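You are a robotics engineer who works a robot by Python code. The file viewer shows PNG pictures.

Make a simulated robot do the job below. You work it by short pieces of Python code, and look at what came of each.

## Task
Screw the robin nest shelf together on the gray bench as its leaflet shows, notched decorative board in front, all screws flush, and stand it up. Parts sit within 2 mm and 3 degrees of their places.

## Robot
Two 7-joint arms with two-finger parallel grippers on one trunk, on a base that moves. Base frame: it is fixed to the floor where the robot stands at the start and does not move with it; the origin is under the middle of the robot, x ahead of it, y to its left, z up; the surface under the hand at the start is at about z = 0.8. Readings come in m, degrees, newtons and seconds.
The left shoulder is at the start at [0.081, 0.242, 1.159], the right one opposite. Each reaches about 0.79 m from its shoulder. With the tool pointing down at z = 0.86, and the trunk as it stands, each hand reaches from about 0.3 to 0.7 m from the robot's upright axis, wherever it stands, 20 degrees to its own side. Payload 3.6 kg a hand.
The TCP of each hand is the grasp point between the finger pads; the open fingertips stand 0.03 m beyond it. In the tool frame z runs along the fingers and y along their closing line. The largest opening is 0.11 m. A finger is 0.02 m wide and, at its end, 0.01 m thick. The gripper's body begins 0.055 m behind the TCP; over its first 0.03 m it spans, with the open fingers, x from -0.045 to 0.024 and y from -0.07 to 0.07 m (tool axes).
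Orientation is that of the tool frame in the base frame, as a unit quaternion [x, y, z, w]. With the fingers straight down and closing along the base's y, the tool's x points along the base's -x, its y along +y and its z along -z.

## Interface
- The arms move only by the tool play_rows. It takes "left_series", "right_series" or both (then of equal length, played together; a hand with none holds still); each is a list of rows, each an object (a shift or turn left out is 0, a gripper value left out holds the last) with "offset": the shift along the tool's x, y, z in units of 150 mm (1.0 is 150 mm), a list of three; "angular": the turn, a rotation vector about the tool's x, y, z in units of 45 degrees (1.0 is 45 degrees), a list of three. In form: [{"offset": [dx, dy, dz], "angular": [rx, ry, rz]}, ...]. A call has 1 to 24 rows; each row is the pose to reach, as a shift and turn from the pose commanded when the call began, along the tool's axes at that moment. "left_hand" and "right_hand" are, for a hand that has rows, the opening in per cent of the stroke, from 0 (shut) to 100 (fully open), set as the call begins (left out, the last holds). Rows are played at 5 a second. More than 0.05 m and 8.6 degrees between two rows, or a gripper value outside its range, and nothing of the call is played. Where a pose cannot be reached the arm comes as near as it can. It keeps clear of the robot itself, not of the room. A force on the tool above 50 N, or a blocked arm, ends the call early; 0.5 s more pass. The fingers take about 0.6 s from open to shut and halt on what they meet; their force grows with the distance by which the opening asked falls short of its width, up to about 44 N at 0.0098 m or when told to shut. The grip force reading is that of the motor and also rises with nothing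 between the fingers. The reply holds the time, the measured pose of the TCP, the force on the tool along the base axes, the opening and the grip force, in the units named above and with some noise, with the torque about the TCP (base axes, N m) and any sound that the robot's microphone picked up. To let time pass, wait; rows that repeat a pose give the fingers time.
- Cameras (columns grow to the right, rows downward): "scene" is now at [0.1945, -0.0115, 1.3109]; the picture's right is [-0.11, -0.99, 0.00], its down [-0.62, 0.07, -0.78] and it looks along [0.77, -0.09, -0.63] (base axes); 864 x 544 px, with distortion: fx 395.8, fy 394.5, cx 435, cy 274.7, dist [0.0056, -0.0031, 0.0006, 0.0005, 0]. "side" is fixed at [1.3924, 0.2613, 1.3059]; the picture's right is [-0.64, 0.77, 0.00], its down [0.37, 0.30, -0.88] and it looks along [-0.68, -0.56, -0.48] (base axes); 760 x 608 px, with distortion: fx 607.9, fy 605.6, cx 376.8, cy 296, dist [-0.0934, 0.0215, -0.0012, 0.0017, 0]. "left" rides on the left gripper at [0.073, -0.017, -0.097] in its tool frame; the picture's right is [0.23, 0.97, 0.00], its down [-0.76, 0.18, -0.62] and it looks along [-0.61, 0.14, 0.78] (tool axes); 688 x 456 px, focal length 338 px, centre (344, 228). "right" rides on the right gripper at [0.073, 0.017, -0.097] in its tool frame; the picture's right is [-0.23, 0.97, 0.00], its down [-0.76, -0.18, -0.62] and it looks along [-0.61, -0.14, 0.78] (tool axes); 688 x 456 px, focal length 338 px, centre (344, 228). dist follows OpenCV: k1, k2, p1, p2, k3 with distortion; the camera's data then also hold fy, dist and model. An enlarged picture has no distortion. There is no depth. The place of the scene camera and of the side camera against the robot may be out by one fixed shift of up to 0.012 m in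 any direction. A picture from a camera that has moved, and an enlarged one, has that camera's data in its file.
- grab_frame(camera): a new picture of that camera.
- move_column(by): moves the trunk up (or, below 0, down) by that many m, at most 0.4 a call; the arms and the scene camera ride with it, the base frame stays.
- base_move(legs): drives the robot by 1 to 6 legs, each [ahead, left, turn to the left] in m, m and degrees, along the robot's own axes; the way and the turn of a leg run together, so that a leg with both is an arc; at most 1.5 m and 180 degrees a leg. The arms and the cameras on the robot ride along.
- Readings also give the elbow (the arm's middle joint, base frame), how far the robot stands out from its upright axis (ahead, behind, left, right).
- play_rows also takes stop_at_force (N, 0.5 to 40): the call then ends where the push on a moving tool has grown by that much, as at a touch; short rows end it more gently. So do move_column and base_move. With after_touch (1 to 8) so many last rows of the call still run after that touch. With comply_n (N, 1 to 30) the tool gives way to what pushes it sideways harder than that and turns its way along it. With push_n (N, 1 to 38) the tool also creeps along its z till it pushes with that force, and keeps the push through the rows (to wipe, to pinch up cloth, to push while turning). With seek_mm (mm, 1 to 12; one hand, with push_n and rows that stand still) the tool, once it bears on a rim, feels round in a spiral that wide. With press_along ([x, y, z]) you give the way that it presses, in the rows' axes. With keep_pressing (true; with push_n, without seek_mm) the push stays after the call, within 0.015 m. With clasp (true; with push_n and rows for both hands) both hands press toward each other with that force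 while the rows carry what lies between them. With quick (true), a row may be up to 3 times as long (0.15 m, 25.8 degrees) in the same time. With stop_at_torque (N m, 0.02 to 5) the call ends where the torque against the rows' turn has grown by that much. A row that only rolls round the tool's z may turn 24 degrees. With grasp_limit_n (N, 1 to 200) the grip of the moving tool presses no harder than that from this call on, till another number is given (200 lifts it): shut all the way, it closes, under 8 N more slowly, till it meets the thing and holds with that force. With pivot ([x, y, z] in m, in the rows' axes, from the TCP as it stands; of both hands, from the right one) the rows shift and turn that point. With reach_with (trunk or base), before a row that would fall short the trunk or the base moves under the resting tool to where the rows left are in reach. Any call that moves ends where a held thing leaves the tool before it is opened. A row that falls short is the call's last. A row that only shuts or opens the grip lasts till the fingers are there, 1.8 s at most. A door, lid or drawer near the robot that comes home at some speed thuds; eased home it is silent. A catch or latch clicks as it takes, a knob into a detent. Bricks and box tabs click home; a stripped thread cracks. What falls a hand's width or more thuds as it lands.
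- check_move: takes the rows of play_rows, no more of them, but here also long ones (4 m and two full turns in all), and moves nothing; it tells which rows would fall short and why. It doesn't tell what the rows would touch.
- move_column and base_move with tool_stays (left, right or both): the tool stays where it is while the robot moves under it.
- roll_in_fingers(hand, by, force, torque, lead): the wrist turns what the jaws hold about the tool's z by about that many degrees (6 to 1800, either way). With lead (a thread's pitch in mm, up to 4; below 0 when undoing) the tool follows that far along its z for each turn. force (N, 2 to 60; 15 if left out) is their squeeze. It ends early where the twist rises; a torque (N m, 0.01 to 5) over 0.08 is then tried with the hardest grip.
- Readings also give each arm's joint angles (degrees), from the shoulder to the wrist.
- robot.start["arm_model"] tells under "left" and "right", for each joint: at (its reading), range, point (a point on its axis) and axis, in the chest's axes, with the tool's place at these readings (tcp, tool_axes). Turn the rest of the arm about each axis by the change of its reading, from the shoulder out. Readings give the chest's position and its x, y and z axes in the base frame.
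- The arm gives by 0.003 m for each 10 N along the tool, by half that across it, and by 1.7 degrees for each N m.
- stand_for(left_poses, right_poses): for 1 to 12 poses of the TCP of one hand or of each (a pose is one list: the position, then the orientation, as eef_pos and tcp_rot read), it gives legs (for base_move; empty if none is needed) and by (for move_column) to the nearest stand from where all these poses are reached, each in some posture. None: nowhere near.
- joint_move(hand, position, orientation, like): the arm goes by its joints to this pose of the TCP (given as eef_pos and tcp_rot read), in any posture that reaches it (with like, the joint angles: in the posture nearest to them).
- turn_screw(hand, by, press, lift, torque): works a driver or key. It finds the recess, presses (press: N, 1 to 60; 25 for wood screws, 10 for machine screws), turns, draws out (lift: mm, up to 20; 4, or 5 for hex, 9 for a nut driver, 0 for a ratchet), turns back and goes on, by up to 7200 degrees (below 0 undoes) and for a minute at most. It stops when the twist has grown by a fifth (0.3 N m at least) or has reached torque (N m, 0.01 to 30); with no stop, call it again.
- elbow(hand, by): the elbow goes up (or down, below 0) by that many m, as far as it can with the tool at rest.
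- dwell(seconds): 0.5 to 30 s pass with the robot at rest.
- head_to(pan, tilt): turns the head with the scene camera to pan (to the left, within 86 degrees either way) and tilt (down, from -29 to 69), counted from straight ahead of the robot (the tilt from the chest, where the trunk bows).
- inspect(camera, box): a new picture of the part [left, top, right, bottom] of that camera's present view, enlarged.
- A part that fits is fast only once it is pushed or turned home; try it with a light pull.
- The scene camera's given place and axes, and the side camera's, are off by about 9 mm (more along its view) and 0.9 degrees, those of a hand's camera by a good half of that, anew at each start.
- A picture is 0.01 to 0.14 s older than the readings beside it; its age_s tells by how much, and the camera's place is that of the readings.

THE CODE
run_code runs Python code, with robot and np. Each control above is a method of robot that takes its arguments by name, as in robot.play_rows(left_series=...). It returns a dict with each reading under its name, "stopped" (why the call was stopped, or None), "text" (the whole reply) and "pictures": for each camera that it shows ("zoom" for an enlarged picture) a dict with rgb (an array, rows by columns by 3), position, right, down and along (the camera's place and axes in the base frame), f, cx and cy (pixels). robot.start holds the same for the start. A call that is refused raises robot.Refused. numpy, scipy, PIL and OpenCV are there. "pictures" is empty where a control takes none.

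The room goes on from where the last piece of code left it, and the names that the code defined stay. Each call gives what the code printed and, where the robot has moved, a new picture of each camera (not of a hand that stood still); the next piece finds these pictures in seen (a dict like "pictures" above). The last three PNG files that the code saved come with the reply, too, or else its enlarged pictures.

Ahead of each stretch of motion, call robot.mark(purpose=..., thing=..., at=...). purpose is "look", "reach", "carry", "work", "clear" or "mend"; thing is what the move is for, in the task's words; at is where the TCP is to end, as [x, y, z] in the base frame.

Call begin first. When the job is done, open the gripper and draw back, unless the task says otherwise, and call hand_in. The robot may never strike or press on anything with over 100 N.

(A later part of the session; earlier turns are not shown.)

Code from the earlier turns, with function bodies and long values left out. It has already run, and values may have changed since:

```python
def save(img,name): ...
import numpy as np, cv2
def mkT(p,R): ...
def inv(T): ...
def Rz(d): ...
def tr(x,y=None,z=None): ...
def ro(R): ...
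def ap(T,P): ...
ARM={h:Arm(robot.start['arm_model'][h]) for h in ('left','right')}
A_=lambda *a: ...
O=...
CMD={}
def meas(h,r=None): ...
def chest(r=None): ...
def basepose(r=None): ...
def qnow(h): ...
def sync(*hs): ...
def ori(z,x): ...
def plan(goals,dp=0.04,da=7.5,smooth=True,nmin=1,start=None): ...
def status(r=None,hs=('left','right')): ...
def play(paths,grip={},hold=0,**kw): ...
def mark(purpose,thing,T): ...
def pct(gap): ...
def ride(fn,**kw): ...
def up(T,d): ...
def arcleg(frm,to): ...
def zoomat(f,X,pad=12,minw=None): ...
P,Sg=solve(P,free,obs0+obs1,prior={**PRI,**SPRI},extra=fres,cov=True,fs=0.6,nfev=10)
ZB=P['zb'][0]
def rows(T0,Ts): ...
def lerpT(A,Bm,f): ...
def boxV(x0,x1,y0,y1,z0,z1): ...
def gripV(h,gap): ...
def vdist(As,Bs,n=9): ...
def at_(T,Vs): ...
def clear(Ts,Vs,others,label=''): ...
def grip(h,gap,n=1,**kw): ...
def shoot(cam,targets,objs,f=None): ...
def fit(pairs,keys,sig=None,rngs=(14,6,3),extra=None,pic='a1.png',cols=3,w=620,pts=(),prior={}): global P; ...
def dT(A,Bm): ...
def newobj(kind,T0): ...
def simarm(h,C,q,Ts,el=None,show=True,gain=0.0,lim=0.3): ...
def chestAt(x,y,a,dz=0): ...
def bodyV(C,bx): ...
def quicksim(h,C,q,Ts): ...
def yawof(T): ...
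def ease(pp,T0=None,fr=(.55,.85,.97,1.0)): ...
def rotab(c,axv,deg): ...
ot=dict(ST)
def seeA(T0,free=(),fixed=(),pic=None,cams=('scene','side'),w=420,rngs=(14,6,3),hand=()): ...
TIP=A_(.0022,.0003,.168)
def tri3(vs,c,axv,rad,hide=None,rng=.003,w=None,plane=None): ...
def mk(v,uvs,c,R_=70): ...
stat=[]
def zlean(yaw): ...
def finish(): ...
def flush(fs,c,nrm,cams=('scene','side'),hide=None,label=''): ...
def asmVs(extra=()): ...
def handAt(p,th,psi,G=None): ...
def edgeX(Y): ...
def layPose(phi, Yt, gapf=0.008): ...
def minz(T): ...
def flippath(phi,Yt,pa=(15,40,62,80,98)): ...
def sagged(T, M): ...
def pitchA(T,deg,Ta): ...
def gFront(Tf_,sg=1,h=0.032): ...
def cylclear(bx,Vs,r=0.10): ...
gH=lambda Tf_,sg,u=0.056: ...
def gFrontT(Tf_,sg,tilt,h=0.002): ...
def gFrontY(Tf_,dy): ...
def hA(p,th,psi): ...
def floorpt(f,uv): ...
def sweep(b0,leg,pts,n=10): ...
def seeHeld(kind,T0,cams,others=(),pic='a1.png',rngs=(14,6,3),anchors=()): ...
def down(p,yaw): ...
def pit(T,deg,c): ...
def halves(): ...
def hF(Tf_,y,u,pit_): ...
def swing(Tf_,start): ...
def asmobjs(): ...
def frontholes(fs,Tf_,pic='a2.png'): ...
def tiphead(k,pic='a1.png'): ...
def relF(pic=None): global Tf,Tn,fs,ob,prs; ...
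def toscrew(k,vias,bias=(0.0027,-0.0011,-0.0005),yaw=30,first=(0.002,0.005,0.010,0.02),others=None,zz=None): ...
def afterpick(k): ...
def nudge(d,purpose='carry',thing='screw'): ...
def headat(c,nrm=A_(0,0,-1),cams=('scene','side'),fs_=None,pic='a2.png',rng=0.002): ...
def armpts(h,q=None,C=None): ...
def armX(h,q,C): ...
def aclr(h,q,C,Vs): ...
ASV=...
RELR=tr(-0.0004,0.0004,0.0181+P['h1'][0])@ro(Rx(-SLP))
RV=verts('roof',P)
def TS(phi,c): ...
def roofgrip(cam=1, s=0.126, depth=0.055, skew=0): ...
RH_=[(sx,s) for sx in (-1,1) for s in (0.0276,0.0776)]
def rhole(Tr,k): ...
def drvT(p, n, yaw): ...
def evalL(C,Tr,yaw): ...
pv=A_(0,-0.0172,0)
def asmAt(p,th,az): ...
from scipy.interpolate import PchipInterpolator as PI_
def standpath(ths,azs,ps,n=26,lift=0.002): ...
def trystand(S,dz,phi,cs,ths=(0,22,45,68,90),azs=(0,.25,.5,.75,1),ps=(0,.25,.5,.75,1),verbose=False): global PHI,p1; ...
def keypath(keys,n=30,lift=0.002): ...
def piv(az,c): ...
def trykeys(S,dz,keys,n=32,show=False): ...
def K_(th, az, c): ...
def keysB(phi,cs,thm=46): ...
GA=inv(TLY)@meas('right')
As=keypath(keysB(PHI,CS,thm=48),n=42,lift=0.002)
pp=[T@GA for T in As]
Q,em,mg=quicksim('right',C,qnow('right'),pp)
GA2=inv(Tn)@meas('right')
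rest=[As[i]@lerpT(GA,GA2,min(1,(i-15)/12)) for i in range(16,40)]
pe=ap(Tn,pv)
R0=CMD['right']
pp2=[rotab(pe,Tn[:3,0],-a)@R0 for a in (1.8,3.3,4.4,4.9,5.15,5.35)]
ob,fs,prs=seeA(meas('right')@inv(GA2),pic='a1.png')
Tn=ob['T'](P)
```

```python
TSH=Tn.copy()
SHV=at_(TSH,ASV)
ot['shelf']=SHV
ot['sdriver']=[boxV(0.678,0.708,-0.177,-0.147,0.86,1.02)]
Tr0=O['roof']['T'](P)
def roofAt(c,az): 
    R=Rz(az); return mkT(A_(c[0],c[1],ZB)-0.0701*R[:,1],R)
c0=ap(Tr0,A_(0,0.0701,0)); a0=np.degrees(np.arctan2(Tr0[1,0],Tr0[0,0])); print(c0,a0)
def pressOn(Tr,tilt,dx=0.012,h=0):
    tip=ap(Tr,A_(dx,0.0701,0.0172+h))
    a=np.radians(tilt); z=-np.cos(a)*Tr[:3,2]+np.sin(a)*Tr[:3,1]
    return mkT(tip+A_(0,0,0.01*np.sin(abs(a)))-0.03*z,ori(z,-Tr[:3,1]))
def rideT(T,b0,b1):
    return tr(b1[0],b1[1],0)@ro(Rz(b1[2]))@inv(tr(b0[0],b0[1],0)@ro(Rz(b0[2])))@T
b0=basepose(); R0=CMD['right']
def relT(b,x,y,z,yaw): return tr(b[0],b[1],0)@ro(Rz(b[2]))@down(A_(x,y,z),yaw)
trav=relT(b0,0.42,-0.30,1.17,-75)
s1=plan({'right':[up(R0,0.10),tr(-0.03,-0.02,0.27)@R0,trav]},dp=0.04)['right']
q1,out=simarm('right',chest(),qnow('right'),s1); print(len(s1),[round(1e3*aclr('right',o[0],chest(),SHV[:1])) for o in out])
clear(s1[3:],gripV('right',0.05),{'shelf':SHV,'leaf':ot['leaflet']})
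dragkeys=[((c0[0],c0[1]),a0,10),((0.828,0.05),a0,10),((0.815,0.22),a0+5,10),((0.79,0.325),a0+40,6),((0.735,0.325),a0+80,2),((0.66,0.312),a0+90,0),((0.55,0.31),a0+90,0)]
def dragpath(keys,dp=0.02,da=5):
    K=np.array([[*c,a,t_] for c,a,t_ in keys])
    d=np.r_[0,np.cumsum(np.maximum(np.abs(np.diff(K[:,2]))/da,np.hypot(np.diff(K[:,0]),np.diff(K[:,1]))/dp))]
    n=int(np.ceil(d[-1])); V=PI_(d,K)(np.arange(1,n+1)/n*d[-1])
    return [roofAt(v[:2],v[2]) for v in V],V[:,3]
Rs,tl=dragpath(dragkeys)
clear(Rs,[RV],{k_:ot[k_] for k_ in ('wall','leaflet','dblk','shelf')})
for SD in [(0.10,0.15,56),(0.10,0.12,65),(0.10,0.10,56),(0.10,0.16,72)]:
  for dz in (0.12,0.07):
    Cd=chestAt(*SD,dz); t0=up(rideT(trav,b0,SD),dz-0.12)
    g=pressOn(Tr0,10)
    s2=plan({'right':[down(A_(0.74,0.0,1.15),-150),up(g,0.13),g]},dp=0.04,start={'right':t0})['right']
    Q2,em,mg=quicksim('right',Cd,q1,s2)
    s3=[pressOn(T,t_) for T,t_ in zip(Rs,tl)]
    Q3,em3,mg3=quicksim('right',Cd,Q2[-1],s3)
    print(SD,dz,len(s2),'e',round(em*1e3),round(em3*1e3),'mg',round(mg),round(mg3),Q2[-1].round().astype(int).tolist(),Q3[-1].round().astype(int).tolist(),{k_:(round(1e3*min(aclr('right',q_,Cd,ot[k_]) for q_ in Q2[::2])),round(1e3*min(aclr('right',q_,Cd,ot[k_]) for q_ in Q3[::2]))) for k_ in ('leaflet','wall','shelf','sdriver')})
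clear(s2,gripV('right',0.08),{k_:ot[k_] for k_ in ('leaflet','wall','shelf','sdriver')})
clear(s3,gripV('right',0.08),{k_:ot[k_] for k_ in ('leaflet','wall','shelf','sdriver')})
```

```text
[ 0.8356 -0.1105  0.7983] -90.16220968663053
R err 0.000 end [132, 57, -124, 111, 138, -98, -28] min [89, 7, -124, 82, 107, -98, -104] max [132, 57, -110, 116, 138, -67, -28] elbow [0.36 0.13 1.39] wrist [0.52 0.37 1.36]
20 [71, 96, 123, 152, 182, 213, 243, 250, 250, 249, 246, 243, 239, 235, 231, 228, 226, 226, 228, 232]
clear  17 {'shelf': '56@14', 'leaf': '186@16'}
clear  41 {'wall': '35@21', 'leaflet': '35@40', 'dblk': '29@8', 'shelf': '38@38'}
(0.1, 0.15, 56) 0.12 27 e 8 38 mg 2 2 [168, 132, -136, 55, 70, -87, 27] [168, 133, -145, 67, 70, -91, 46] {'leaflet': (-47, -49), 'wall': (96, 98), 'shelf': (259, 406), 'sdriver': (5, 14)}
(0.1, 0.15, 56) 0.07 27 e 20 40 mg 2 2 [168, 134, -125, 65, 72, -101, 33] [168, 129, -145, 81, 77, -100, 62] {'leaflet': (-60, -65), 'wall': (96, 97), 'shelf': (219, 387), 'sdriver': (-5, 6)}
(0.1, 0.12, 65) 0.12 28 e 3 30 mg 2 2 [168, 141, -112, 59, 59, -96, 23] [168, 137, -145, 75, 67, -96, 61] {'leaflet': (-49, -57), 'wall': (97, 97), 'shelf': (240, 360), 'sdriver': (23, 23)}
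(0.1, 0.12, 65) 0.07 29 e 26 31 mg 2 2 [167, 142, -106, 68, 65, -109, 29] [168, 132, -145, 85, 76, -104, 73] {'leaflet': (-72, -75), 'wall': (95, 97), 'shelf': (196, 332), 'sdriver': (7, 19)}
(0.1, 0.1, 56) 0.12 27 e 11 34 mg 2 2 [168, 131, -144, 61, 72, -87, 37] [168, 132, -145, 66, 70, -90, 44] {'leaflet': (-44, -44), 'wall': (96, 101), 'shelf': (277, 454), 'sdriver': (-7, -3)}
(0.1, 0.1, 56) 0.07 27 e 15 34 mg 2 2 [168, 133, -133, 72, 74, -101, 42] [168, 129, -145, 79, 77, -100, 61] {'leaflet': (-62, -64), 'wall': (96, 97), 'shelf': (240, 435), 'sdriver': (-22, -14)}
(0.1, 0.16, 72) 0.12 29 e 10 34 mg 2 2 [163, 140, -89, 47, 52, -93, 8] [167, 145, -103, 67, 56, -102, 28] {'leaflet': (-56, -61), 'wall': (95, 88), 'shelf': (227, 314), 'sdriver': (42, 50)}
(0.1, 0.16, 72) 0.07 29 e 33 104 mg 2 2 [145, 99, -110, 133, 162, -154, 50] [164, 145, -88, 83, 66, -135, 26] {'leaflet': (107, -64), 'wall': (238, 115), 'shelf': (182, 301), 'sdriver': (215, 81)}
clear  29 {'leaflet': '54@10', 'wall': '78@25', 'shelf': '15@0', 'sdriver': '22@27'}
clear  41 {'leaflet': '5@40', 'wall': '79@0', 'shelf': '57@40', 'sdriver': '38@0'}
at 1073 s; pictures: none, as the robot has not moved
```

```python
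obsR={k_:ot[k_] for k_ in ('leaflet','wall','sdriver')}
def swivel_family(h,C,T,q0,steps=30,dstep=4):
    A=ARM[h]; Ci=inv(C); out=[]
    q0,e=A.ik(Ci@T,q0,it=60,margin=3)
    if e>0.002: return []
    for sg in (1,-1):
        q=q0.copy(); prev=None
        for i in range(steps):
            T_,Pp,Ax=A.fk(q); J=np.array([np.r_[np.cross(a,T_[:3,3]-p),a] for p,a in zip(Pp,Ax)]).T
            n=np.linalg.svd(J)[2][-1]
            if prev is None: n=n*sg*np.sign(n[0]-n[2])
            elif n@prev<0: n=-n
            prev=n
            q,e=A.ik(Ci@T,q+dstep*2*n,it=8,margin=1)
            if e>0.002 or np.minimum(q-A.rng[:,0],A.rng[:,1]-q).min()<3: break
            out.append(q.copy())
    return [q0]+out
g=pressOn(Tr0,10)
s3=[pressOn(T,t_) for T,t_ in zip(Rs,tl)]
best={}
for SD in [(0.10,0.15,56),(0.10,0.10,56),(0.10,0.10,45),(0.10,0.12,65)]:
  for dz in (0.12,0.06):
    Cd=chestAt(*SD,dz)
    fam=swivel_family('right',Cd,g,A_(75,110,-70,55,100,-110,30))
    if not fam: print(SD,dz,'none'); continue
    sc=[aclr('right',q_,Cd,ot['leaflet']) for q_ in fam]
    order=np.argsort(sc)[::-1]
    for j in (order[0],order[min(6,len(order)-1)]):
        q_=fam[j]
        Q3,em3,mg3=quicksim('right',Cd,q_,s3)
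        print(SD,dz,q_.round().astype(int).tolist(),'clr',round(sc[j]*1e3),'| e',round(em3*1e3),'mg',round(mg3),Q3[min(22,len(Q3)-1)].round().astype(int).tolist(),Q3[-1].round().astype(int).tolist(),{k_:round(1e3*min(aclr('right',x,Cd,ot[k_]) for x in Q3[::2])) for k_ in ('leaflet','wall','shelf')})
```

```text
(0.1, 0.15, 56) 0.12 [77, 85, -144, 55, 159, -33, 3] clr 102 | e 0 mg 2 [81, 44, -127, 49, 128, -51, 32] [92, 46, -136, 101, 88, -51, 42] {'leaflet': 15, 'wall': 97, 'shelf': 75}
(0.1, 0.15, 56) 0.12 [47, 87, -109, 55, 150, -34, 8] clr 97 | e 0 mg 23 [69, 48, -97, 49, 109, -63, 38] [70, 54, -104, 101, 86, -71, 41] {'leaflet': -8, 'wall': 97, 'shelf': 75}
(0.1, 0.15, 56) 0.06 [2, 100, -66, 67, 158, -32, 4] clr 103 | e 44 mg 2 [-64, 131, 18, 73, 130, -38, 54] [-64, 131, 18, 73, 130, -38, 54] {'leaflet': 70, 'wall': 97, 'shelf': 201}
(0.1, 0.15, 56) 0.06 [37, 99, -91, 67, 142, -37, 15] clr 90 | e 0 mg 29 [57, 56, -60, 66, 94, -85, 52] [50, 60, -68, 113, 91, -97, 47] {'leaflet': -47, 'wall': 97, 'shelf': 75}
(0.1, 0.1, 56) 0.12 [85, 85, -144, 61, 137, -32, 22] clr 99 | e 0 mg 2 [76, 33, -122, 30, 135, -59, 28] [92, 37, -136, 93, 98, -50, 38] {'leaflet': 15, 'wall': 97, 'shelf': 75}
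(0.1, 0.1, 56) 0.12 [54, 87, -108, 61, 130, -35, 27] clr 93 | e 0 mg 28 [70, 35, -96, 30, 113, -66, 33] [72, 46, -105, 93, 91, -71, 39] {'leaflet': -9, 'wall': 97, 'shelf': 75}
(0.1, 0.1, 56) 0.06 [-24, 105, -43, 73, 158, -27, 9] clr 112 | e 31 mg 2 [-64, 145, -1, 71, 161, -28, 44] [-64, 145, -1, 71, 161, -28, 44] {'leaflet': 85, 'wall': 97, 'shelf': 219}
(0.1, 0.1, 56) 0.06 [7, 100, -61, 73, 135, -34, 26] clr 96 | e 0 mg 35 [54, 41, -39, 56, 81, -97, 50] [41, 46, -50, 105, 92, -114, 48] {'leaflet': -64, 'wall': 97, 'shelf': 75}
(0.1, 0.1, 45) 0.12 [85, 69, -142, 56, 137, -37, 27] clr 90 | e 40 mg 2 [76, 19, -128, 21, 144, -62, 31] [76, 19, -128, 21, 144, -62, 31] {'leaflet': 29, 'wall': 97, 'shelf': 181}
(0.1, 0.1, 45) 0.12 [65, 73, -106, 56, 118, -46, 37] clr 71 | e 39 mg 11 [71, 20, -100, 21, 117, -68, 36] [71, 20, -100, 21, 117, -68, 36] {'leaflet': 21, 'wall': 97, 'shelf': 177}
(0.1, 0.1, 45) 0.06 [106, 82, -140, 70, 115, -50, 43] clr 67 | e 0 mg 5 [86, 21, -119, 28, 133, -69, 32] [100, 28, -129, 93, 107, -61, 36] {'leaflet': 2, 'wall': 97, 'shelf': 75}
(0.1, 0.1, 45) 0.06 [75, 85, -104, 70, 110, -55, 46] clr 54 | e 0 mg 26 [80, 23, -94, 28, 112, -76, 36] [82, 36, -103, 93, 99, -83, 40] {'leaflet': -26, 'wall': 97, 'shelf': 75}
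(0.1, 0.12, 65) 0.12 [133, 122, -144, 59, 97, -63, 31] clr 20 | e 30 mg 2 [168, 137, -145, 75, 67, -96, 61] [168, 137, -145, 75, 67, -96, 61] {'leaflet': -52, 'wall': 95, 'shelf': 361}
(0.1, 0.12, 65) 0.12 [155, 136, -124, 59, 73, -86, 29] clr -44 | e 30 mg 2 [168, 137, -145, 75, 67, -96, 61] [168, 137, -145, 75, 67, -96, 61] {'leaflet': -57, 'wall': 97, 'shelf': 360}
(0.1, 0.12, 65) 0.06 [48, 104, -113, 69, 157, -31, 2] clr 107 | e 0 mg 12 [44, 65, -47, 71, 94, -85, 54] [37, 67, -55, 116, 90, -95, 49] {'leaflet': -43, 'wall': 97, 'shelf': 75}
(0.1, 0.12, 65) 0.06 [79, 110, -127, 69, 131, -40, 21] clr 82 | e 0 mg 24 [72, 69, -90, 71, 104, -69, 52] [70, 70, -95, 116, 90, -80, 49] {'leaflet': -21, 'wall': 97, 'shelf': 75}
at 1073 s; pictures: none, as the robot has not moved
```

```python
SD=(0.10,0.15,56); Cd=chestAt(*SD,0.12)
q_=A_(70,85,-136,55,157,-33,4)
Q3,em3,mg3=quicksim('right',Cd,q_,s3)
for i,(x,T) in enumerate(zip(Q3,Rs)):
    if i%2==0:
        Pp,Ax=armpts('right',x,Cd)
        print(i,ap(T,A_(0,0.07,0))[:2].round(3),x.round().astype(int).tolist(),'leaf',round(1e3*aclr('right',x,Cd,ot['leaflet'])),'grip',round(1e3*vdist(at_(s3[i],gripV('right',0.08)),ot['leaflet'])),'elbow',Pp[3].round(2),'ball',(Pp[5]-0.065*Ax[5]).round(2))
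print(ot['leaflet'][0].round(3), len(ot['leaflet']))
for i in (28,34,38):
    fam=swivel_family('right',Cd,s3[i],Q3[i]); sc=[aclr('right',x,Cd,ot['leaflet']) for x in fam]; j=int(np.argmax(sc)); print(i,fam[j].round(),sc[j])
```

```text
0 [ 0.835 -0.091] [75, 86, -137, 58, 146, -33, 13] leaf 99 grip 95 elbow [ 0.6  -0.09  1.25] ball [ 0.78 -0.05  1.06]
2 [ 0.833 -0.051] [82, 86, -138, 63, 131, -33, 28] leaf 95 grip 93 elbow [ 0.6  -0.09  1.25] ball [ 0.76 -0.01  1.06]
4 [ 0.831 -0.011] [85, 84, -139, 67, 121, -34, 40] leaf 91 grip 91 elbow [ 0.61 -0.08  1.25] ball [0.75 0.02 1.06]
6 [0.829 0.029] [88, 81, -140, 69, 115, -36, 50] leaf 87 grip 89 elbow [ 0.62 -0.06  1.25] ball [0.74 0.05 1.06]
8 [0.827 0.069] [90, 77, -141, 71, 111, -37, 58] leaf 83 grip 87 elbow [ 0.62 -0.04  1.25] ball [0.74 0.09 1.06]
10 [0.824 0.11 ] [91, 72, -141, 71, 110, -38, 64] leaf 80 grip 84 elbow [ 0.63 -0.02  1.25] ball [0.73 0.12 1.06]
12 [0.821 0.152] [91, 67, -141, 70, 111, -39, 67] leaf 76 grip 81 elbow [0.64 0.01 1.25] ball [0.73 0.16 1.06]
14 [0.818 0.191] [90, 62, -140, 68, 112, -40, 69] leaf 73 grip 77 elbow [0.64 0.04 1.25] ball [0.72 0.19 1.06]
16 [0.814 0.227] [89, 57, -139, 65, 114, -41, 69] leaf 69 grip 76 elbow [0.64 0.06 1.24] ball [0.72 0.23 1.06]
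18 [0.808 0.266] [87, 52, -135, 60, 118, -44, 61] leaf 73 grip 79 elbow [0.63 0.09 1.23] ball [0.72 0.26 1.06]
20 [0.801 0.302] [83, 48, -129, 54, 123, -48, 47] leaf 79 grip 91 elbow [0.63 0.11 1.22] ball [0.72 0.3  1.06]
22 [0.793 0.323] [80, 45, -124, 49, 126, -52, 33] leaf 81 grip 98 elbow [0.62 0.13 1.21] ball [0.72 0.32 1.06]
24 [0.783 0.325] [80, 45, -122, 49, 126, -54, 23] leaf 80 grip 91 elbow [0.62 0.13 1.21] ball [0.72 0.32 1.07]
26 [0.773 0.325] [79, 45, -121, 50, 126, -56, 13] leaf 78 grip 86 elbow [0.62 0.13 1.2 ] ball [0.72 0.32 1.07]
28 [0.759 0.325] [80, 46, -120, 53, 124, -57, 5] leaf 75 grip 84 elbow [0.62 0.12 1.21] ball [0.71 0.32 1.07]
30 [0.742 0.325] [81, 47, -120, 57, 122, -57, 1] leaf 70 grip 80 elbow [0.62 0.12 1.21] ball [0.7  0.32 1.07]
32 [0.714 0.321] [83, 48, -123, 66, 117, -56, 2] leaf 57 grip 64 elbow [0.63 0.11 1.22] ball [0.67 0.32 1.07]
34 [0.67  0.313] [86, 50, -127, 78, 108, -55, 9] leaf 32 grip 29 elbow [0.63 0.11 1.23] ball [0.63 0.3  1.07]
36 [0.63  0.311] [88, 50, -130, 87, 101, -53, 20] leaf 15 grip 6 elbow [0.63 0.1  1.24] ball [0.59 0.29 1.07]
38 [0.59 0.31] [89, 49, -132, 95, 94, -53, 31] leaf 12 grip 5 elbow [0.63 0.11 1.24] ball [0.55 0.28 1.07]
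40 [0.55 0.31] [90, 48, -133, 101, 88, -54, 42] leaf 23 grip 5 elbow [0.63 0.12 1.24] ball [0.52 0.27 1.07]
[[ 0.438 -0.215  0.8  ]
 [ 0.59  -0.215  1.064]
 [ 0.597 -0.215  1.064]
 [ 0.636 -0.215  0.8  ]
 [ 0.438  0.205  0.8  ]
 [ 0.59   0.205  1.064]
 [ 0.597  0.205  1.064]
 [ 0.636  0.205  0.8  ]] 1
28 [  88.   41. -142.   53.  142.  -48.   -3.] 0.08622649161927239
34 [  94.   44. -143.   78.  117.  -45.    4.] 0.04258196904885514
38 [  19.   -7.   23.   95.   37. -134.   -9.] 0.03386044736183175
at 1073 s; pictures: none, as the robot has not moved
```

```python
def report_arm(Q,C_,keys=('leaflet','wall','shelf'),h='right',step=1):
    return {k_:round(1e3*min(aclr(h,x,C_,ot[k_]) for x in Q[::step])) for k_ in keys}
dragkeys=[((c0[0],c0[1]),a0,10),((0.828,0.05),a0,10),((0.815,0.22),a0+5,10),((0.785,0.322),a0+40,8),((0.745,0.325),a0+76,4),((0.715,0.318),a0+90,2)]
Rs,tl=dragpath(dragkeys); s3=[pressOn(T,t_) for T,t_ in zip(Rs,tl)]
clear(Rs,[RV],{k_:ot[k_] for k_ in ('wall','leaflet','dblk','shelf')})
g=pressOn(Tr0,10)
for yawT in (-60,-90):
  travW=down(A_(0.69,0.27,1.145),yawT+56-56+(-10))
  trav=rideT(travW,SD,b0)
  s1=plan({'right':[up(R0,0.10),tr(-0.03,-0.02,0.27)@R0,trav]},dp=0.04)['right']
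  Q1,em,mg=quicksim('right',chest(),qnow('right'),s1); print(len(s1),em,mg,Q1[-1].round(),report_arm(Q1,chest()),trav[:3,3])
  s2=plan({'right':[down(A_(0.77,0.25,1.02),-115),up(pressOn(roofAt((0.825,0.08),a0+20),8),0.085),up(g,0.04),g]},dp=0.04,start={'right':travW})['right']
  Q2,em,mg=quicksim('right',Cd,Q1[-1],s2); print(len(s2),em,mg,Q2[-1].round(),report_arm(Q2,Cd))
  Q3,em,mg=quicksim('right',Cd,Q2[-1],s3); print(len(s3),em,mg,Q3[-1].round(),report_arm(Q3,Cd))
  clear(s1[3:],gripV('right',0.08),{k_:ot[k_] for k_ in ('leaflet','shelf')})
  clear(s2,gripV('right',0.08),{k_:ot[k_] for k_ in ('leaflet','wall','shelf','sdriver')})
```

```text
clear  34 {'wall': '37@0', 'leaflet': '43@33', 'dblk': '29@8', 'shelf': '95@33'}
27 0.0030446192352673986 2.0 [ 143.   64. -145.  101.  136.  -94.   -1.] {'leaflet': 271, 'wall': 334, 'shelf': 52} [0.5564 0.2538 1.145 ]
19 0.04212070779465459 2.0 [ 118.  103. -145.   63.  114.  -53.   30.] {'leaflet': 87, 'wall': 86, 'shelf': 253}
34 0.024956980726211223 2.0 [  84.   49. -124.   66.  117.  -54.   -5.] {'leaflet': 57, 'wall': 91, 'shelf': 133}
clear  24 {'leaflet': '55@23', 'shelf': '30@16'}
clear  19 {'leaflet': '79@0', 'wall': '67@10', 'shelf': '209@2', 'sdriver': '22@17'}
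31 0.004248407062218867 2.0 [ 143.   64. -145.  101.  136.  -94.   29.] {'leaflet': 271, 'wall': 334, 'shelf': 52} [0.5564 0.2538 1.145 ]
16 0.03793075832536513 2.0 [ 118.  104. -145.   63.  114.  -53.   31.] {'leaflet': 88, 'wall': 87, 'shelf': 252}
34 0.029494992878330937 2.0 [  84.   49. -124.   66.  117.  -54.   -5.] {'leaflet': 57, 'wall': 90, 'shelf': 133}
clear  28 {'leaflet': '52@27', 'shelf': '30@18'}
clear  16 {'leaflet': '92@0', 'wall': '67@7', 'shelf': '195@0', 'sdriver': '22@14'}
at 1073 s; pictures: none, as the robot has not moved
```

```python
travW=down(A_(0.71,0.30,1.11),-85)
trav=rideT(travW,SD,b0); print(trav[:3,3],yawof(trav))
s1=ease(plan({'right':[up(R0,0.085),down(A_(0.415,0.585,1.03),15),down(A_(0.40,0.42,1.10),-45),trav]},dp=0.04,da=8)['right'],fr=(0.7,1.0))
q1,out=simarm('right',chest(),qnow('right'),s1); Q1=[o[0] for o in out]; print(len(s1),report_arm(Q1,chest()))
clear(s1[3:],gripV('right',0.08),{k_:ot[k_] for k_ in ('leaflet','shelf')})
leg=arcleg(b0,SD); print(leg)
sw=sweep(b0,leg,None,10)
clear([T@trav for T,_ in sw],gripV('right',0.08),{k_:ot[k_] for k_ in ('leaflet','shelf','wall')})
print([ (T@trav)[:2,3].round(2).tolist() for T,_ in sw]); print([b.round(2).tolist() for _,b in sw])
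print([ap(T@CMD['left'],TIP)[:2].round(2).tolist() for T,_ in sw])
print('body',[round(1e3*vdist(bodyV(T@chest(),b),SHV+ot['leaflet'])) for T,b in sw])
print(robot.check_move(right_series=rows(CMD['right'],s1[1::2]))['text'])
```

```text
[0.5912 0.2633 1.11  ] -126.0
R err 0.000 end [116, 65, -117, 92, 129, -99, 16] min [89, 7, -126, 82, 107, -100, -104] max [127, 72, -117, 137, 129, -67, 16] elbow [0.35 0.1  1.33] wrist [0.59 0.26 1.3 ]
24 {'leaflet': 221, 'wall': 299, 'shelf': 52}
clear  21 {'leaflet': '37@19', 'shelf': '40@10'}
[-0.18129530327745927, -0.3730719563686788, 41.0]
clear  11 {'leaflet': '37@0', 'shelf': '127@0', 'wall': '168@10'}
[[0.59, 0.26], [0.6, 0.26], [0.62, 0.26], [0.63, 0.27], [0.64, 0.27], [0.65, 0.27], [0.67, 0.28], [0.68, 0.28], [0.69, 0.29], [0.7, 0.29], [0.71, 0.3]]
[[0.03, 0.55, 15.0], [0.03, 0.51, 19.1], [0.02, 0.47, 23.2], [0.02, 0.43, 27.3], [0.02, 0.39, 31.4], [0.03, 0.34, 35.5], [0.04, 0.3, 39.6], [0.05, 0.26, 43.7], [0.06, 0.22, 47.8], [0.08, 0.19, 51.9], [0.1, 0.15, 56.0]]
[[0.25, 1.06], [0.21, 1.03], [0.17, 1.0], [0.13, 0.97], [0.09, 0.94], [0.06, 0.9], [0.03, 0.86], [-0.0, 0.82], [-0.03, 0.77], [-0.05, 0.73], [-0.07, 0.68]]
body [114, 127, 148, 165, 136, 116, 117, 139, 175, 187, 172]
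every row is in reach
at 1073 s; pictures: scene, side
```

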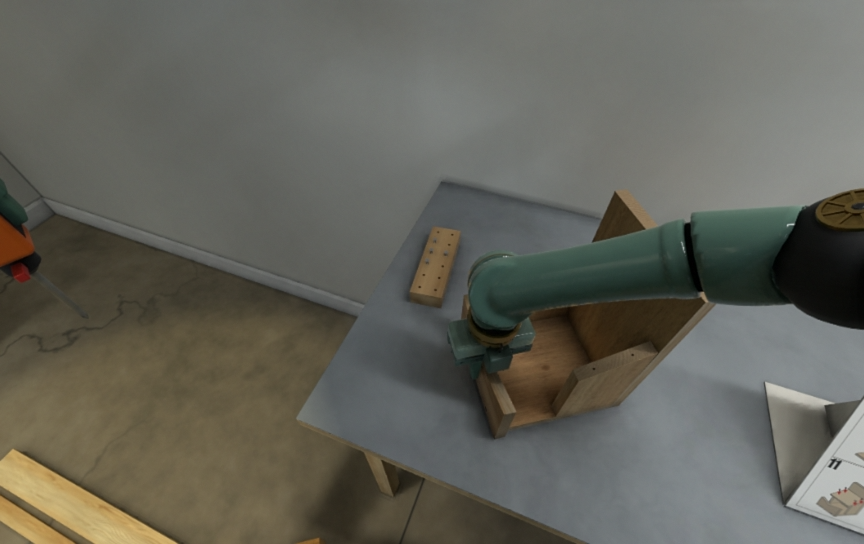

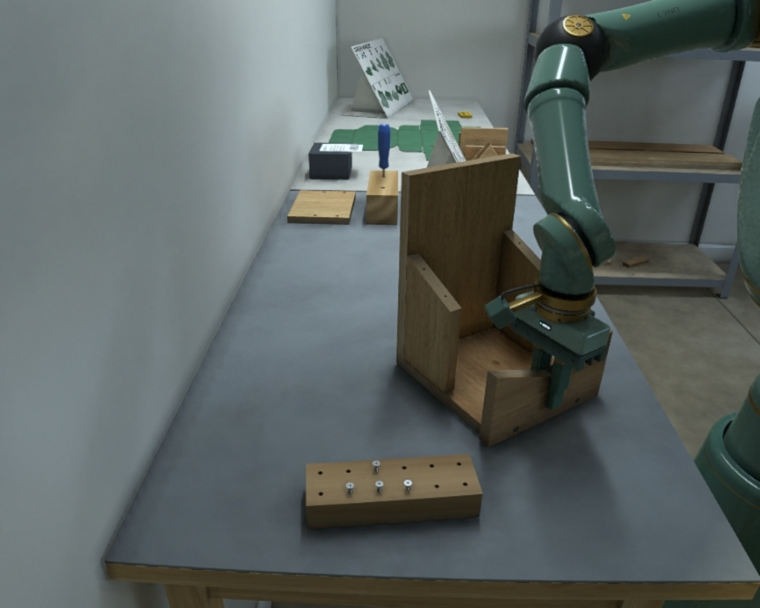

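```python
mark('clear','nest shelf',trav)
grip('right',0.05)
sync('right')
s1=ease(plan({'right':[up(CMD['right'],0.085),down(A_(0.415,0.585,1.03),15),down(A_(0.40,0.42,1.10),-45),trav]},dp=0.04,da=8)['right'],fr=(0.7,1.0))
r=play({'right':s1},grip={'right':pct(0.08)})
status()
ob,fs,prs=seeA(TSH,pic='a1.png')
TSH=ob['T'](P); print(TSH); SHV=at_(TSH,ASV); ot['shelf']=SHV
```

```text
> left_mean force: [-0.04, 0.06, -3.09]
  > right_mean force: [-0.27, 0.2, -0.62]
 L p=[0.254  1.0598 1.1989] z=[-0.003 -0.001 -1.   ] x=[ 0.446  0.895 -0.002] F=[-0.5 -0.3 -3. ] M=[0.03 0.   0.01] gap=0.0417 gf=44.0 q=[107, 86, -84, 115, 151, -136, -49] err=[0.2 1.3 0.9] mm 0.34 deg
 R p=[0.5877 0.2616 1.1092] z=[-0.002  0.001 -1.   ] x=[-0.591 -0.807 -0.   ] F=[ 0.8  0.  -0.1] M=[-0.   -0.02  0.04] gap=0.0802 gf=0.1 q=[120, 65, -122, 93, 130, -97, 15] err=[-3.5 -1.8 -0.8] mm 0.25 deg
sc:600/0.24 sc:677/0.31 sc:302/0.41 sc:494/0.40 sc:528/0.25 si:646/0.31 si:664/0.43 si:541/0.45 si:411/0.32 si:486/0.47
  shot203_scene [-0.4  0.8 -0.5  0.1  1.6 -2.1] +- [0.2 0.2 0.1 0.2 0.3 0.3]
  back_152 [-0.01  0.03 -0.09  0.57 -0.18 -0.2 ] +- [0.02 0.06 0.04 0.18 0.14 0.15]
[[ 0.8256 -0.5643  0.0016  0.566 ]
 [ 0.5643  0.8256 -0.0025  0.4853]
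 [ 0.      0.0029  1.      0.7977]
 [ 0.      0.      0.      1.    ]]
at 1079 s; pictures: scene, right, side, a1.png
```

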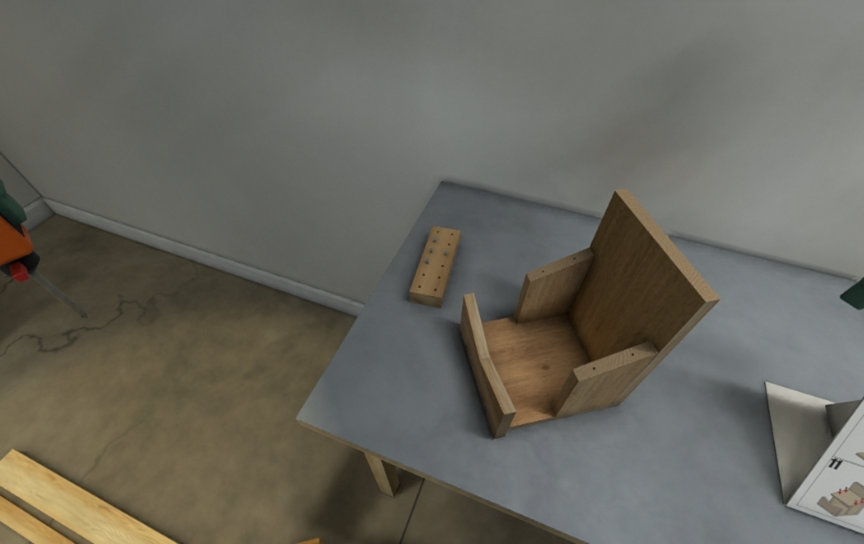

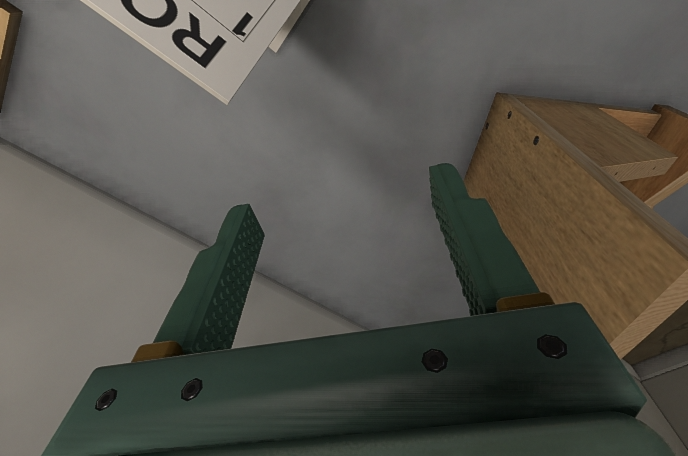

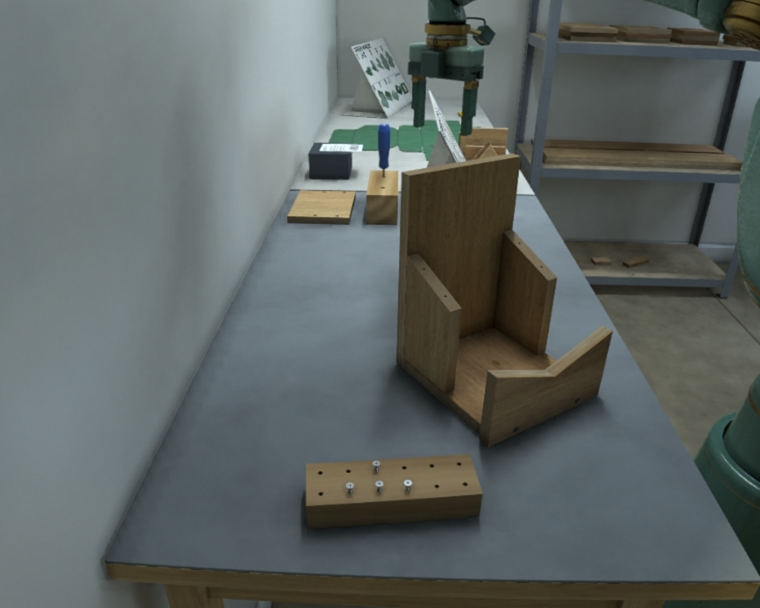

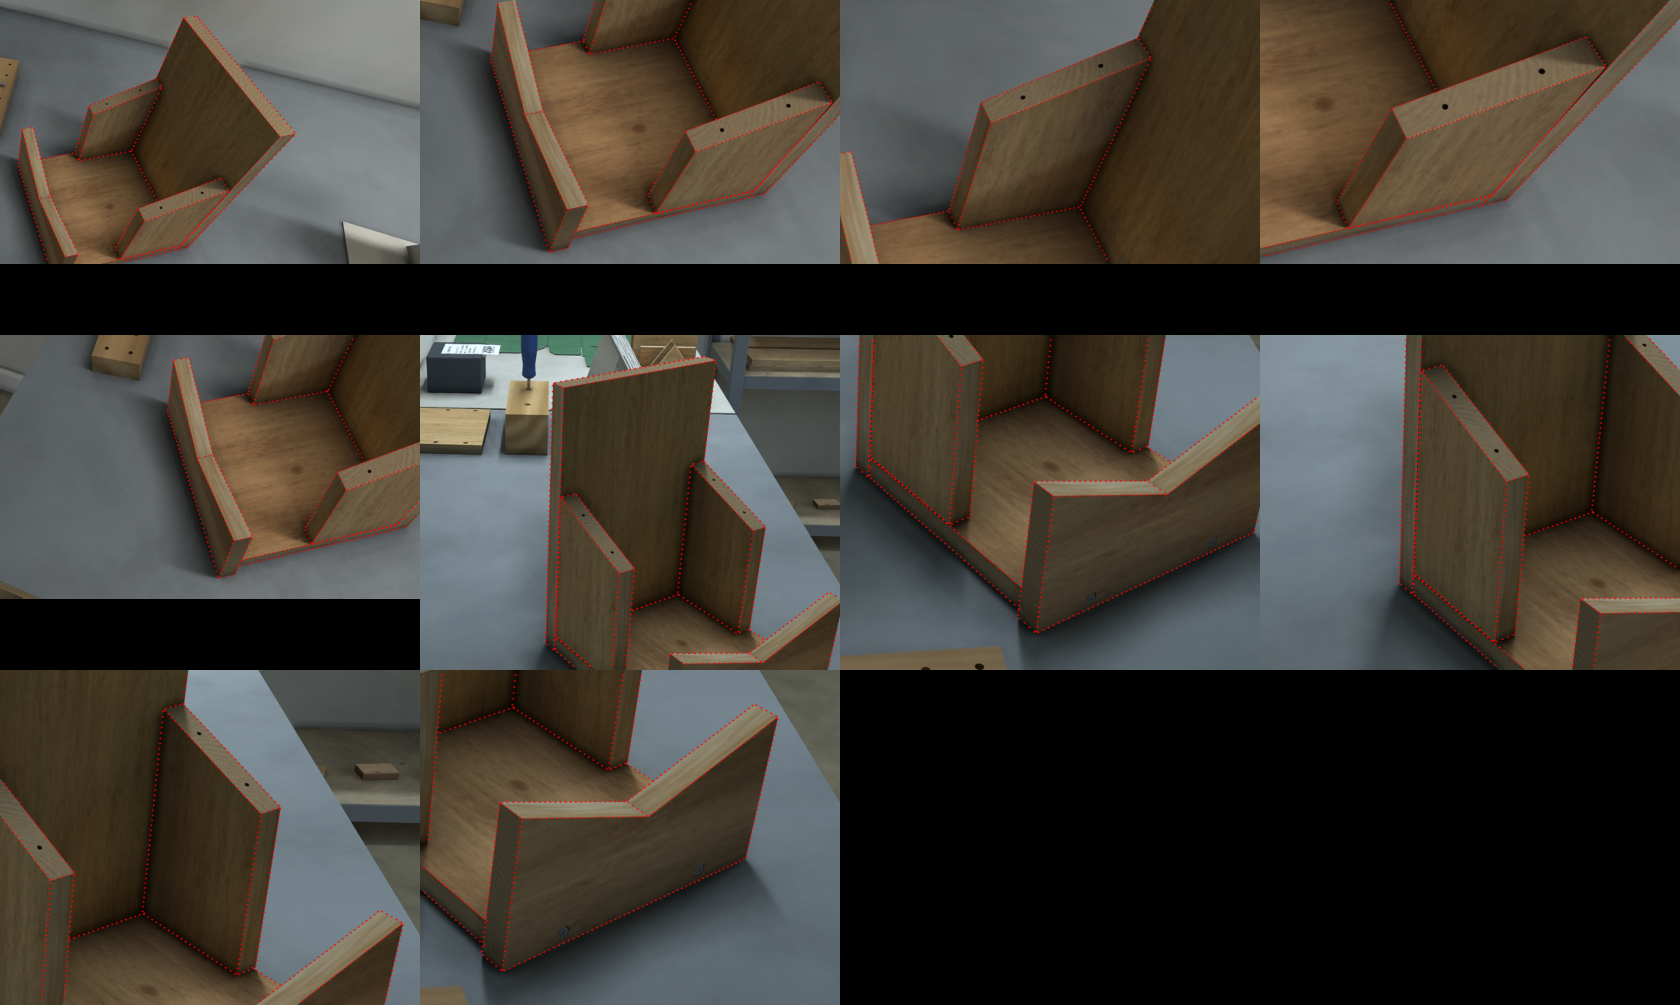

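```python
Trf=TSH@RELR
PILR={}; ims=[]
for k_ in RH_:
    c=ap(Trf,A_(k_[0]*0.0837,k_[1],0))
    vs=[zoomat(fs[n_],np.array([c]),8) for n_ in ('scene','side')]
    H,q,r_,uv=tri3(vs,c,-Trf[:3,2],0.0015,rng=0.0025,plane=0.5)
    PILR[k_]=ap(inv(TSH),H)
    print(k_,q,r_,'roof frame',(ap(inv(Trf),H)*1000).round(2))
    ims.append(np.hstack([mk(v,[a],c,45) for v,a in zip(vs,uv)]))
save(np.vstack([np.hstack(ims[:2]),np.hstack(ims[2:])]),'a1.png')
g=pressOn(Tr0,10)
def appr(start):
    return plan({'right':[down(A_(0.765,0.285,0.97),-100),up(pressOn(roofAt((0.815,0.12),a0+30),8),0.06),up(g,0.03),up(g,0.006)]},dp=0.04,start={'right':start})['right']
s2=appr(travW)
Q2,em,mg=quicksim('right',Cd,qnow('right'),s2); print(len(s2),em,mg,Q2[-1].round(),report_arm(Q2,Cd))
q2,out=simarm('right',Cd,qnow('right'),s2); print(report_arm([o[0] for o in out],Cd))
q3,out=simarm('right',Cd,q2,s3); print(report_arm([o[0] for o in out],Cd))
clear(s2,gripV('right',0.08),{k_:ot[k_] for k_ in ('leaflet','wall','shelf','sdriver')})
print(robot.check_move(right_series=rows(CMD['right'],[rideT(T,SD,basepose()) for T in s2]))['text'])
```

```text
(-1, 0.0276) ['sc 4.2', 'si 3.5'] [-0.08  0.11 -0.13 -0.06  0.01] roof frame [-82.65  27.81  -0.02]
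(-1, 0.0776) ['sc 4.2', 'si 3.6'] [-0.11  0.08 -0.12 -0.06  0.05] roof frame [-82.8   77.87  -0.09]
(1, 0.0276) ['sc 3.5', 'si 3.6'] [-0.06  0.05 -0.07 -0.05  0.02] roof frame [83.79 27.81 -0.04]
(1, 0.0776) ['sc 3.6', 'si 3.8'] [-0.07  0.04 -0.07 -0.05  0.04] roof frame [83.8  77.85 -0.07]
18 0.0004628772960503233 2.0 [  81.   87. -145.   56.  153.  -33.    6.] {'leaflet': 104, 'wall': 96, 'shelf': 202}
R err 0.000 end [65, 88, -127, 56, 150, -34, 8] min [65, 61, -127, 56, 109, -93, 8] max [115, 95, -116, 90, 150, -34, 36] elbow [ 0.6  -0.1   1.25] wrist [ 0.8  -0.12  1.04]
{'leaflet': 102, 'wall': 96, 'shelf': 203}
R err 0.000 end [70, 52, -98, 66, 106, -67, 0] min [63, 50, -124, 55, 100, -67, 0] max [73, 87, -97, 71, 144, -33, 74] elbow [0.62 0.09 1.19] wrist [0.73 0.31 1.04]
{'leaflet': 43, 'wall': 97, 'shelf': 137}
clear  18 {'leaflet': '92@10', 'wall': '71@9', 'shelf': '178@0', 'sdriver': '20@16'}
every row is in reach
at 1079 s; pictures: scene, side, a1.png
```

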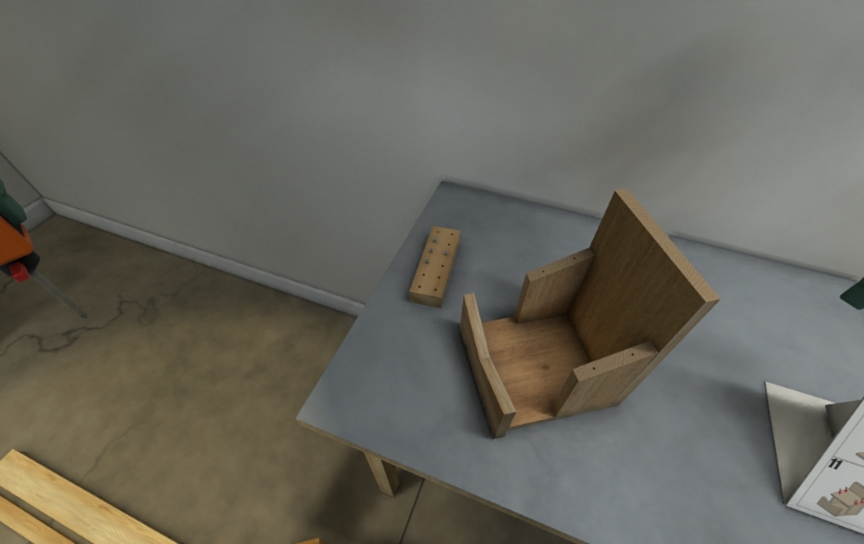

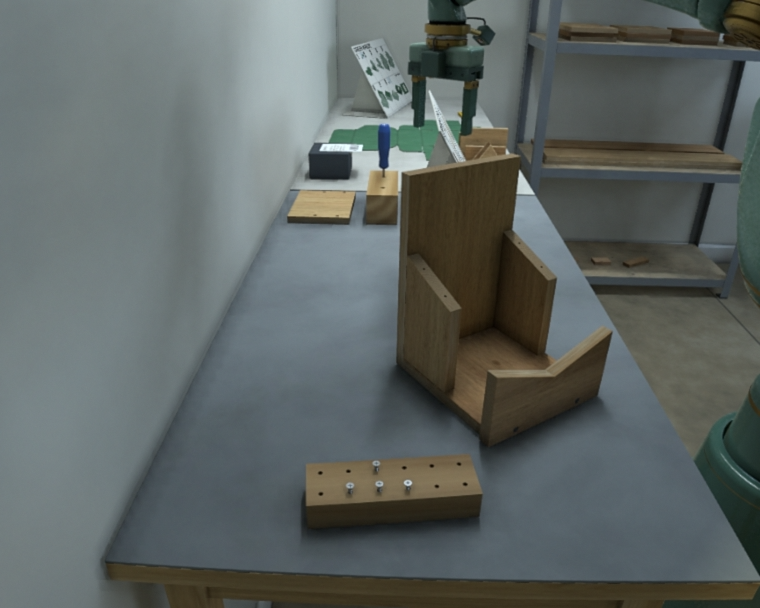

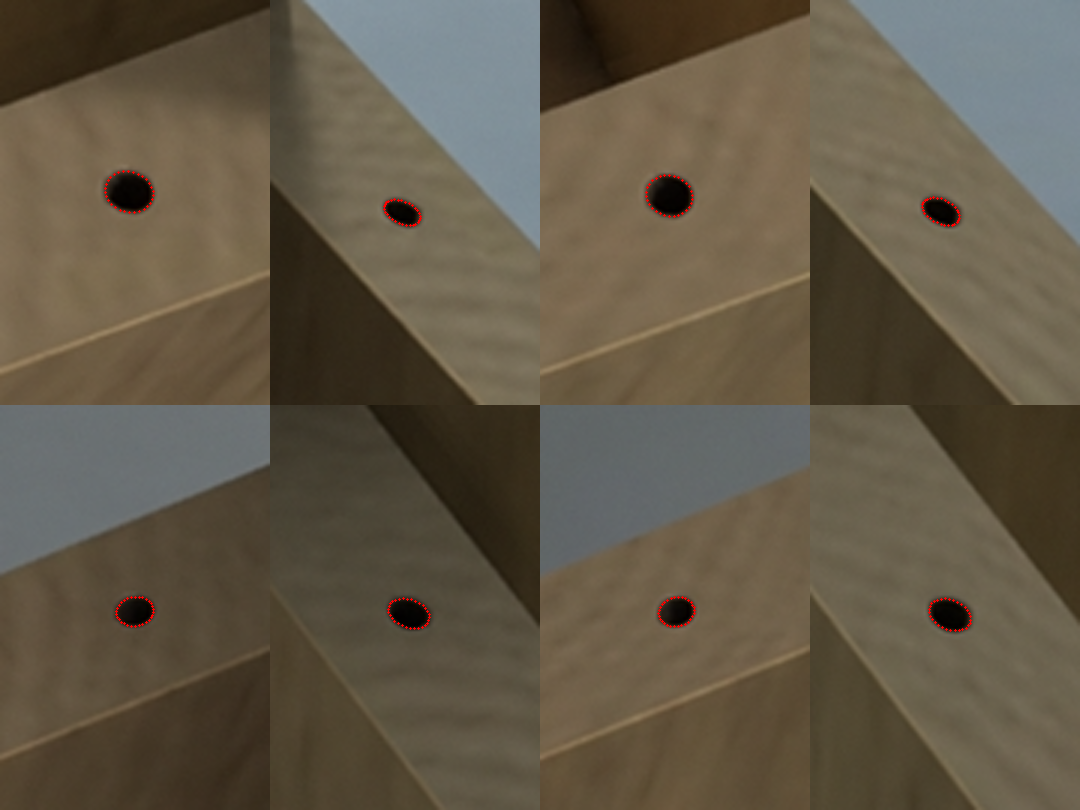

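```python
RELR=RELR@tr(0.0005,0.00024,0)
mark('reach','roof board',travW)
r=ride(robot.base_move,legs=[arcleg(basepose(),SD)])
print(r['stopped'],basepose()); status()
oR=newobj('roof',Tr0)
prs=shoot('side',[oR],[oR]+list(stat))
fit(prs,[oR['key']],sig=A_(0.003,0.003,0.0003,0.001,0.001,0.02),pic='a1.png',w=700)
print(dT(oR['T'](P),Tr0))
```

```text
None [ 0.1017  0.1478 56.4   ]
 L p=[-0.0672  0.6765  1.1989] z=[ 0.001 -0.004 -1.   ] x=[-0.261  0.965 -0.004] F=[-0.2 -0.6 -4. ] M=[ 0.03 -0.03  0.03] gap=0.0417 gf=43.8 q=[107, 86, -84, 115, 151, -136, -49] err=[-0.8  1.1  0.9] mm 0.34 deg
 R p=[0.7105 0.2982 1.1089] z=[ 0.001  0.002 -1.   ] x=[ 0.091 -0.996 -0.002] F=[-0.3 -0.1 -0.5] M=[-0.01 -0.01  0.  ] gap=0.0802 gf=0.1 q=[120, 65, -122, 93, 130, -97, 15] err=[-1.5 -3.7 -0.8] mm 0.25 deg
si:236/0.14
  roof_153 [ 0.25 -0.74 -0.18  0.16 -0.38  0.4 ] +- [0.08 0.55 0.19 0.43 0.68 0.57]
dp [ 0.25 -0.76 -0.21] mm, dr [ 0.01 -0.02  0.02] deg
at 1083 s; pictures: scene, right, left, side
```

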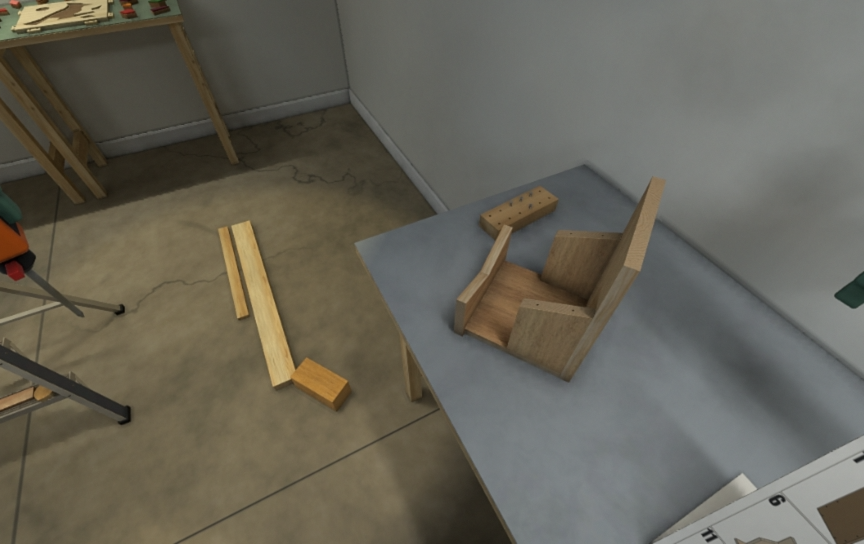

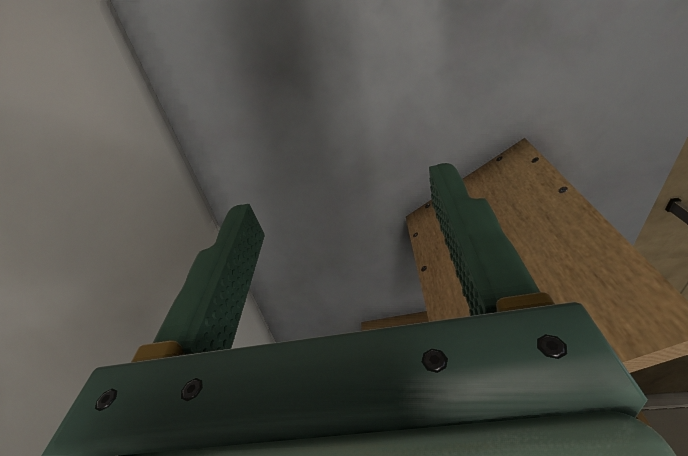

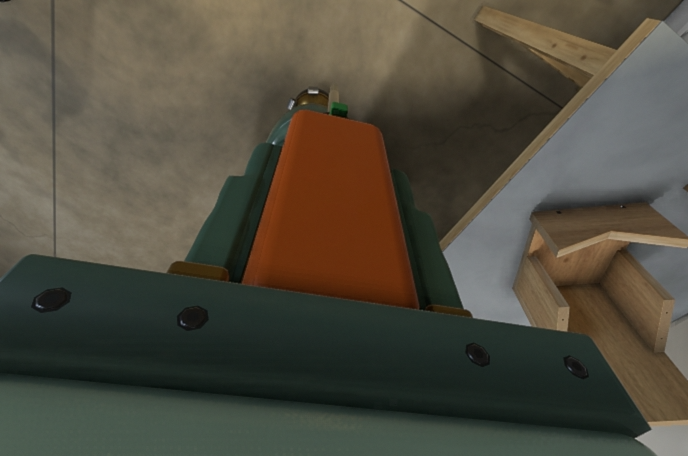

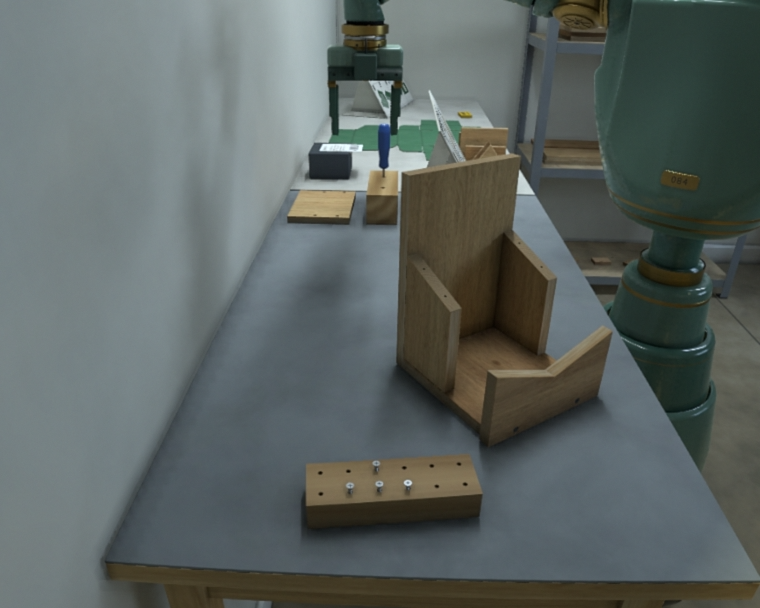

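```python
sync('right')
Tr0=oR['T'](P)
g=pressOn(Tr0,10,dx=-0.004)
s2=plan({'right':[down(A_(0.765,0.285,0.97),-100),up(pressOn(roofAt((0.815,0.12),a0+30),8),0.06),up(g,0.03),up(g,0.006)]},dp=0.04)['right']
Cd=chest()
mark('reach','roof board',g)
r=play({'right':s2[:11]})
status(hs=['right']); print(report_arm([qnow('right')],Cd))
q2,out=simarm('right',Cd,qnow('right'),s2[11:]); print(report_arm([o[0] for o in out],Cd,keys=('leaflet','wall','sdriver')))
clear(s2[11:],gripV('right',0.08),{k_:ot[k_] for k_ in ('leaflet','wall','sdriver')})
```

```text
R p=[0.8183 0.0915 0.9032] z=[ 0.125  0.062 -0.99 ] x=[-0.88  -0.454 -0.139] F=[ 0.3 -0.1  0.3] M=[-0.02  0.01  0.  ] gap=0.0802 gf=0.1 q=[88, 83, -122, 78, 109, -52, 37] err=[-0.7  0.4 -0.6] mm 0.18 deg
{'leaflet': 109, 'wall': 98, 'shelf': 348}
R err 0.000 end [66, 87, -128, 59, 144, -33, 14] min [66, 87, -128, 59, 109, -50, 14] max [85, 94, -121, 77, 144, -33, 36] elbow [ 0.6  -0.1   1.25] wrist [ 0.8  -0.11  1.04]
{'leaflet': 103, 'wall': 95, 'sdriver': 50}
clear  6 {'leaflet': '93@0', 'wall': '74@0', 'sdriver': '35@4'}
at 1086 s; pictures: scene, right, side
```

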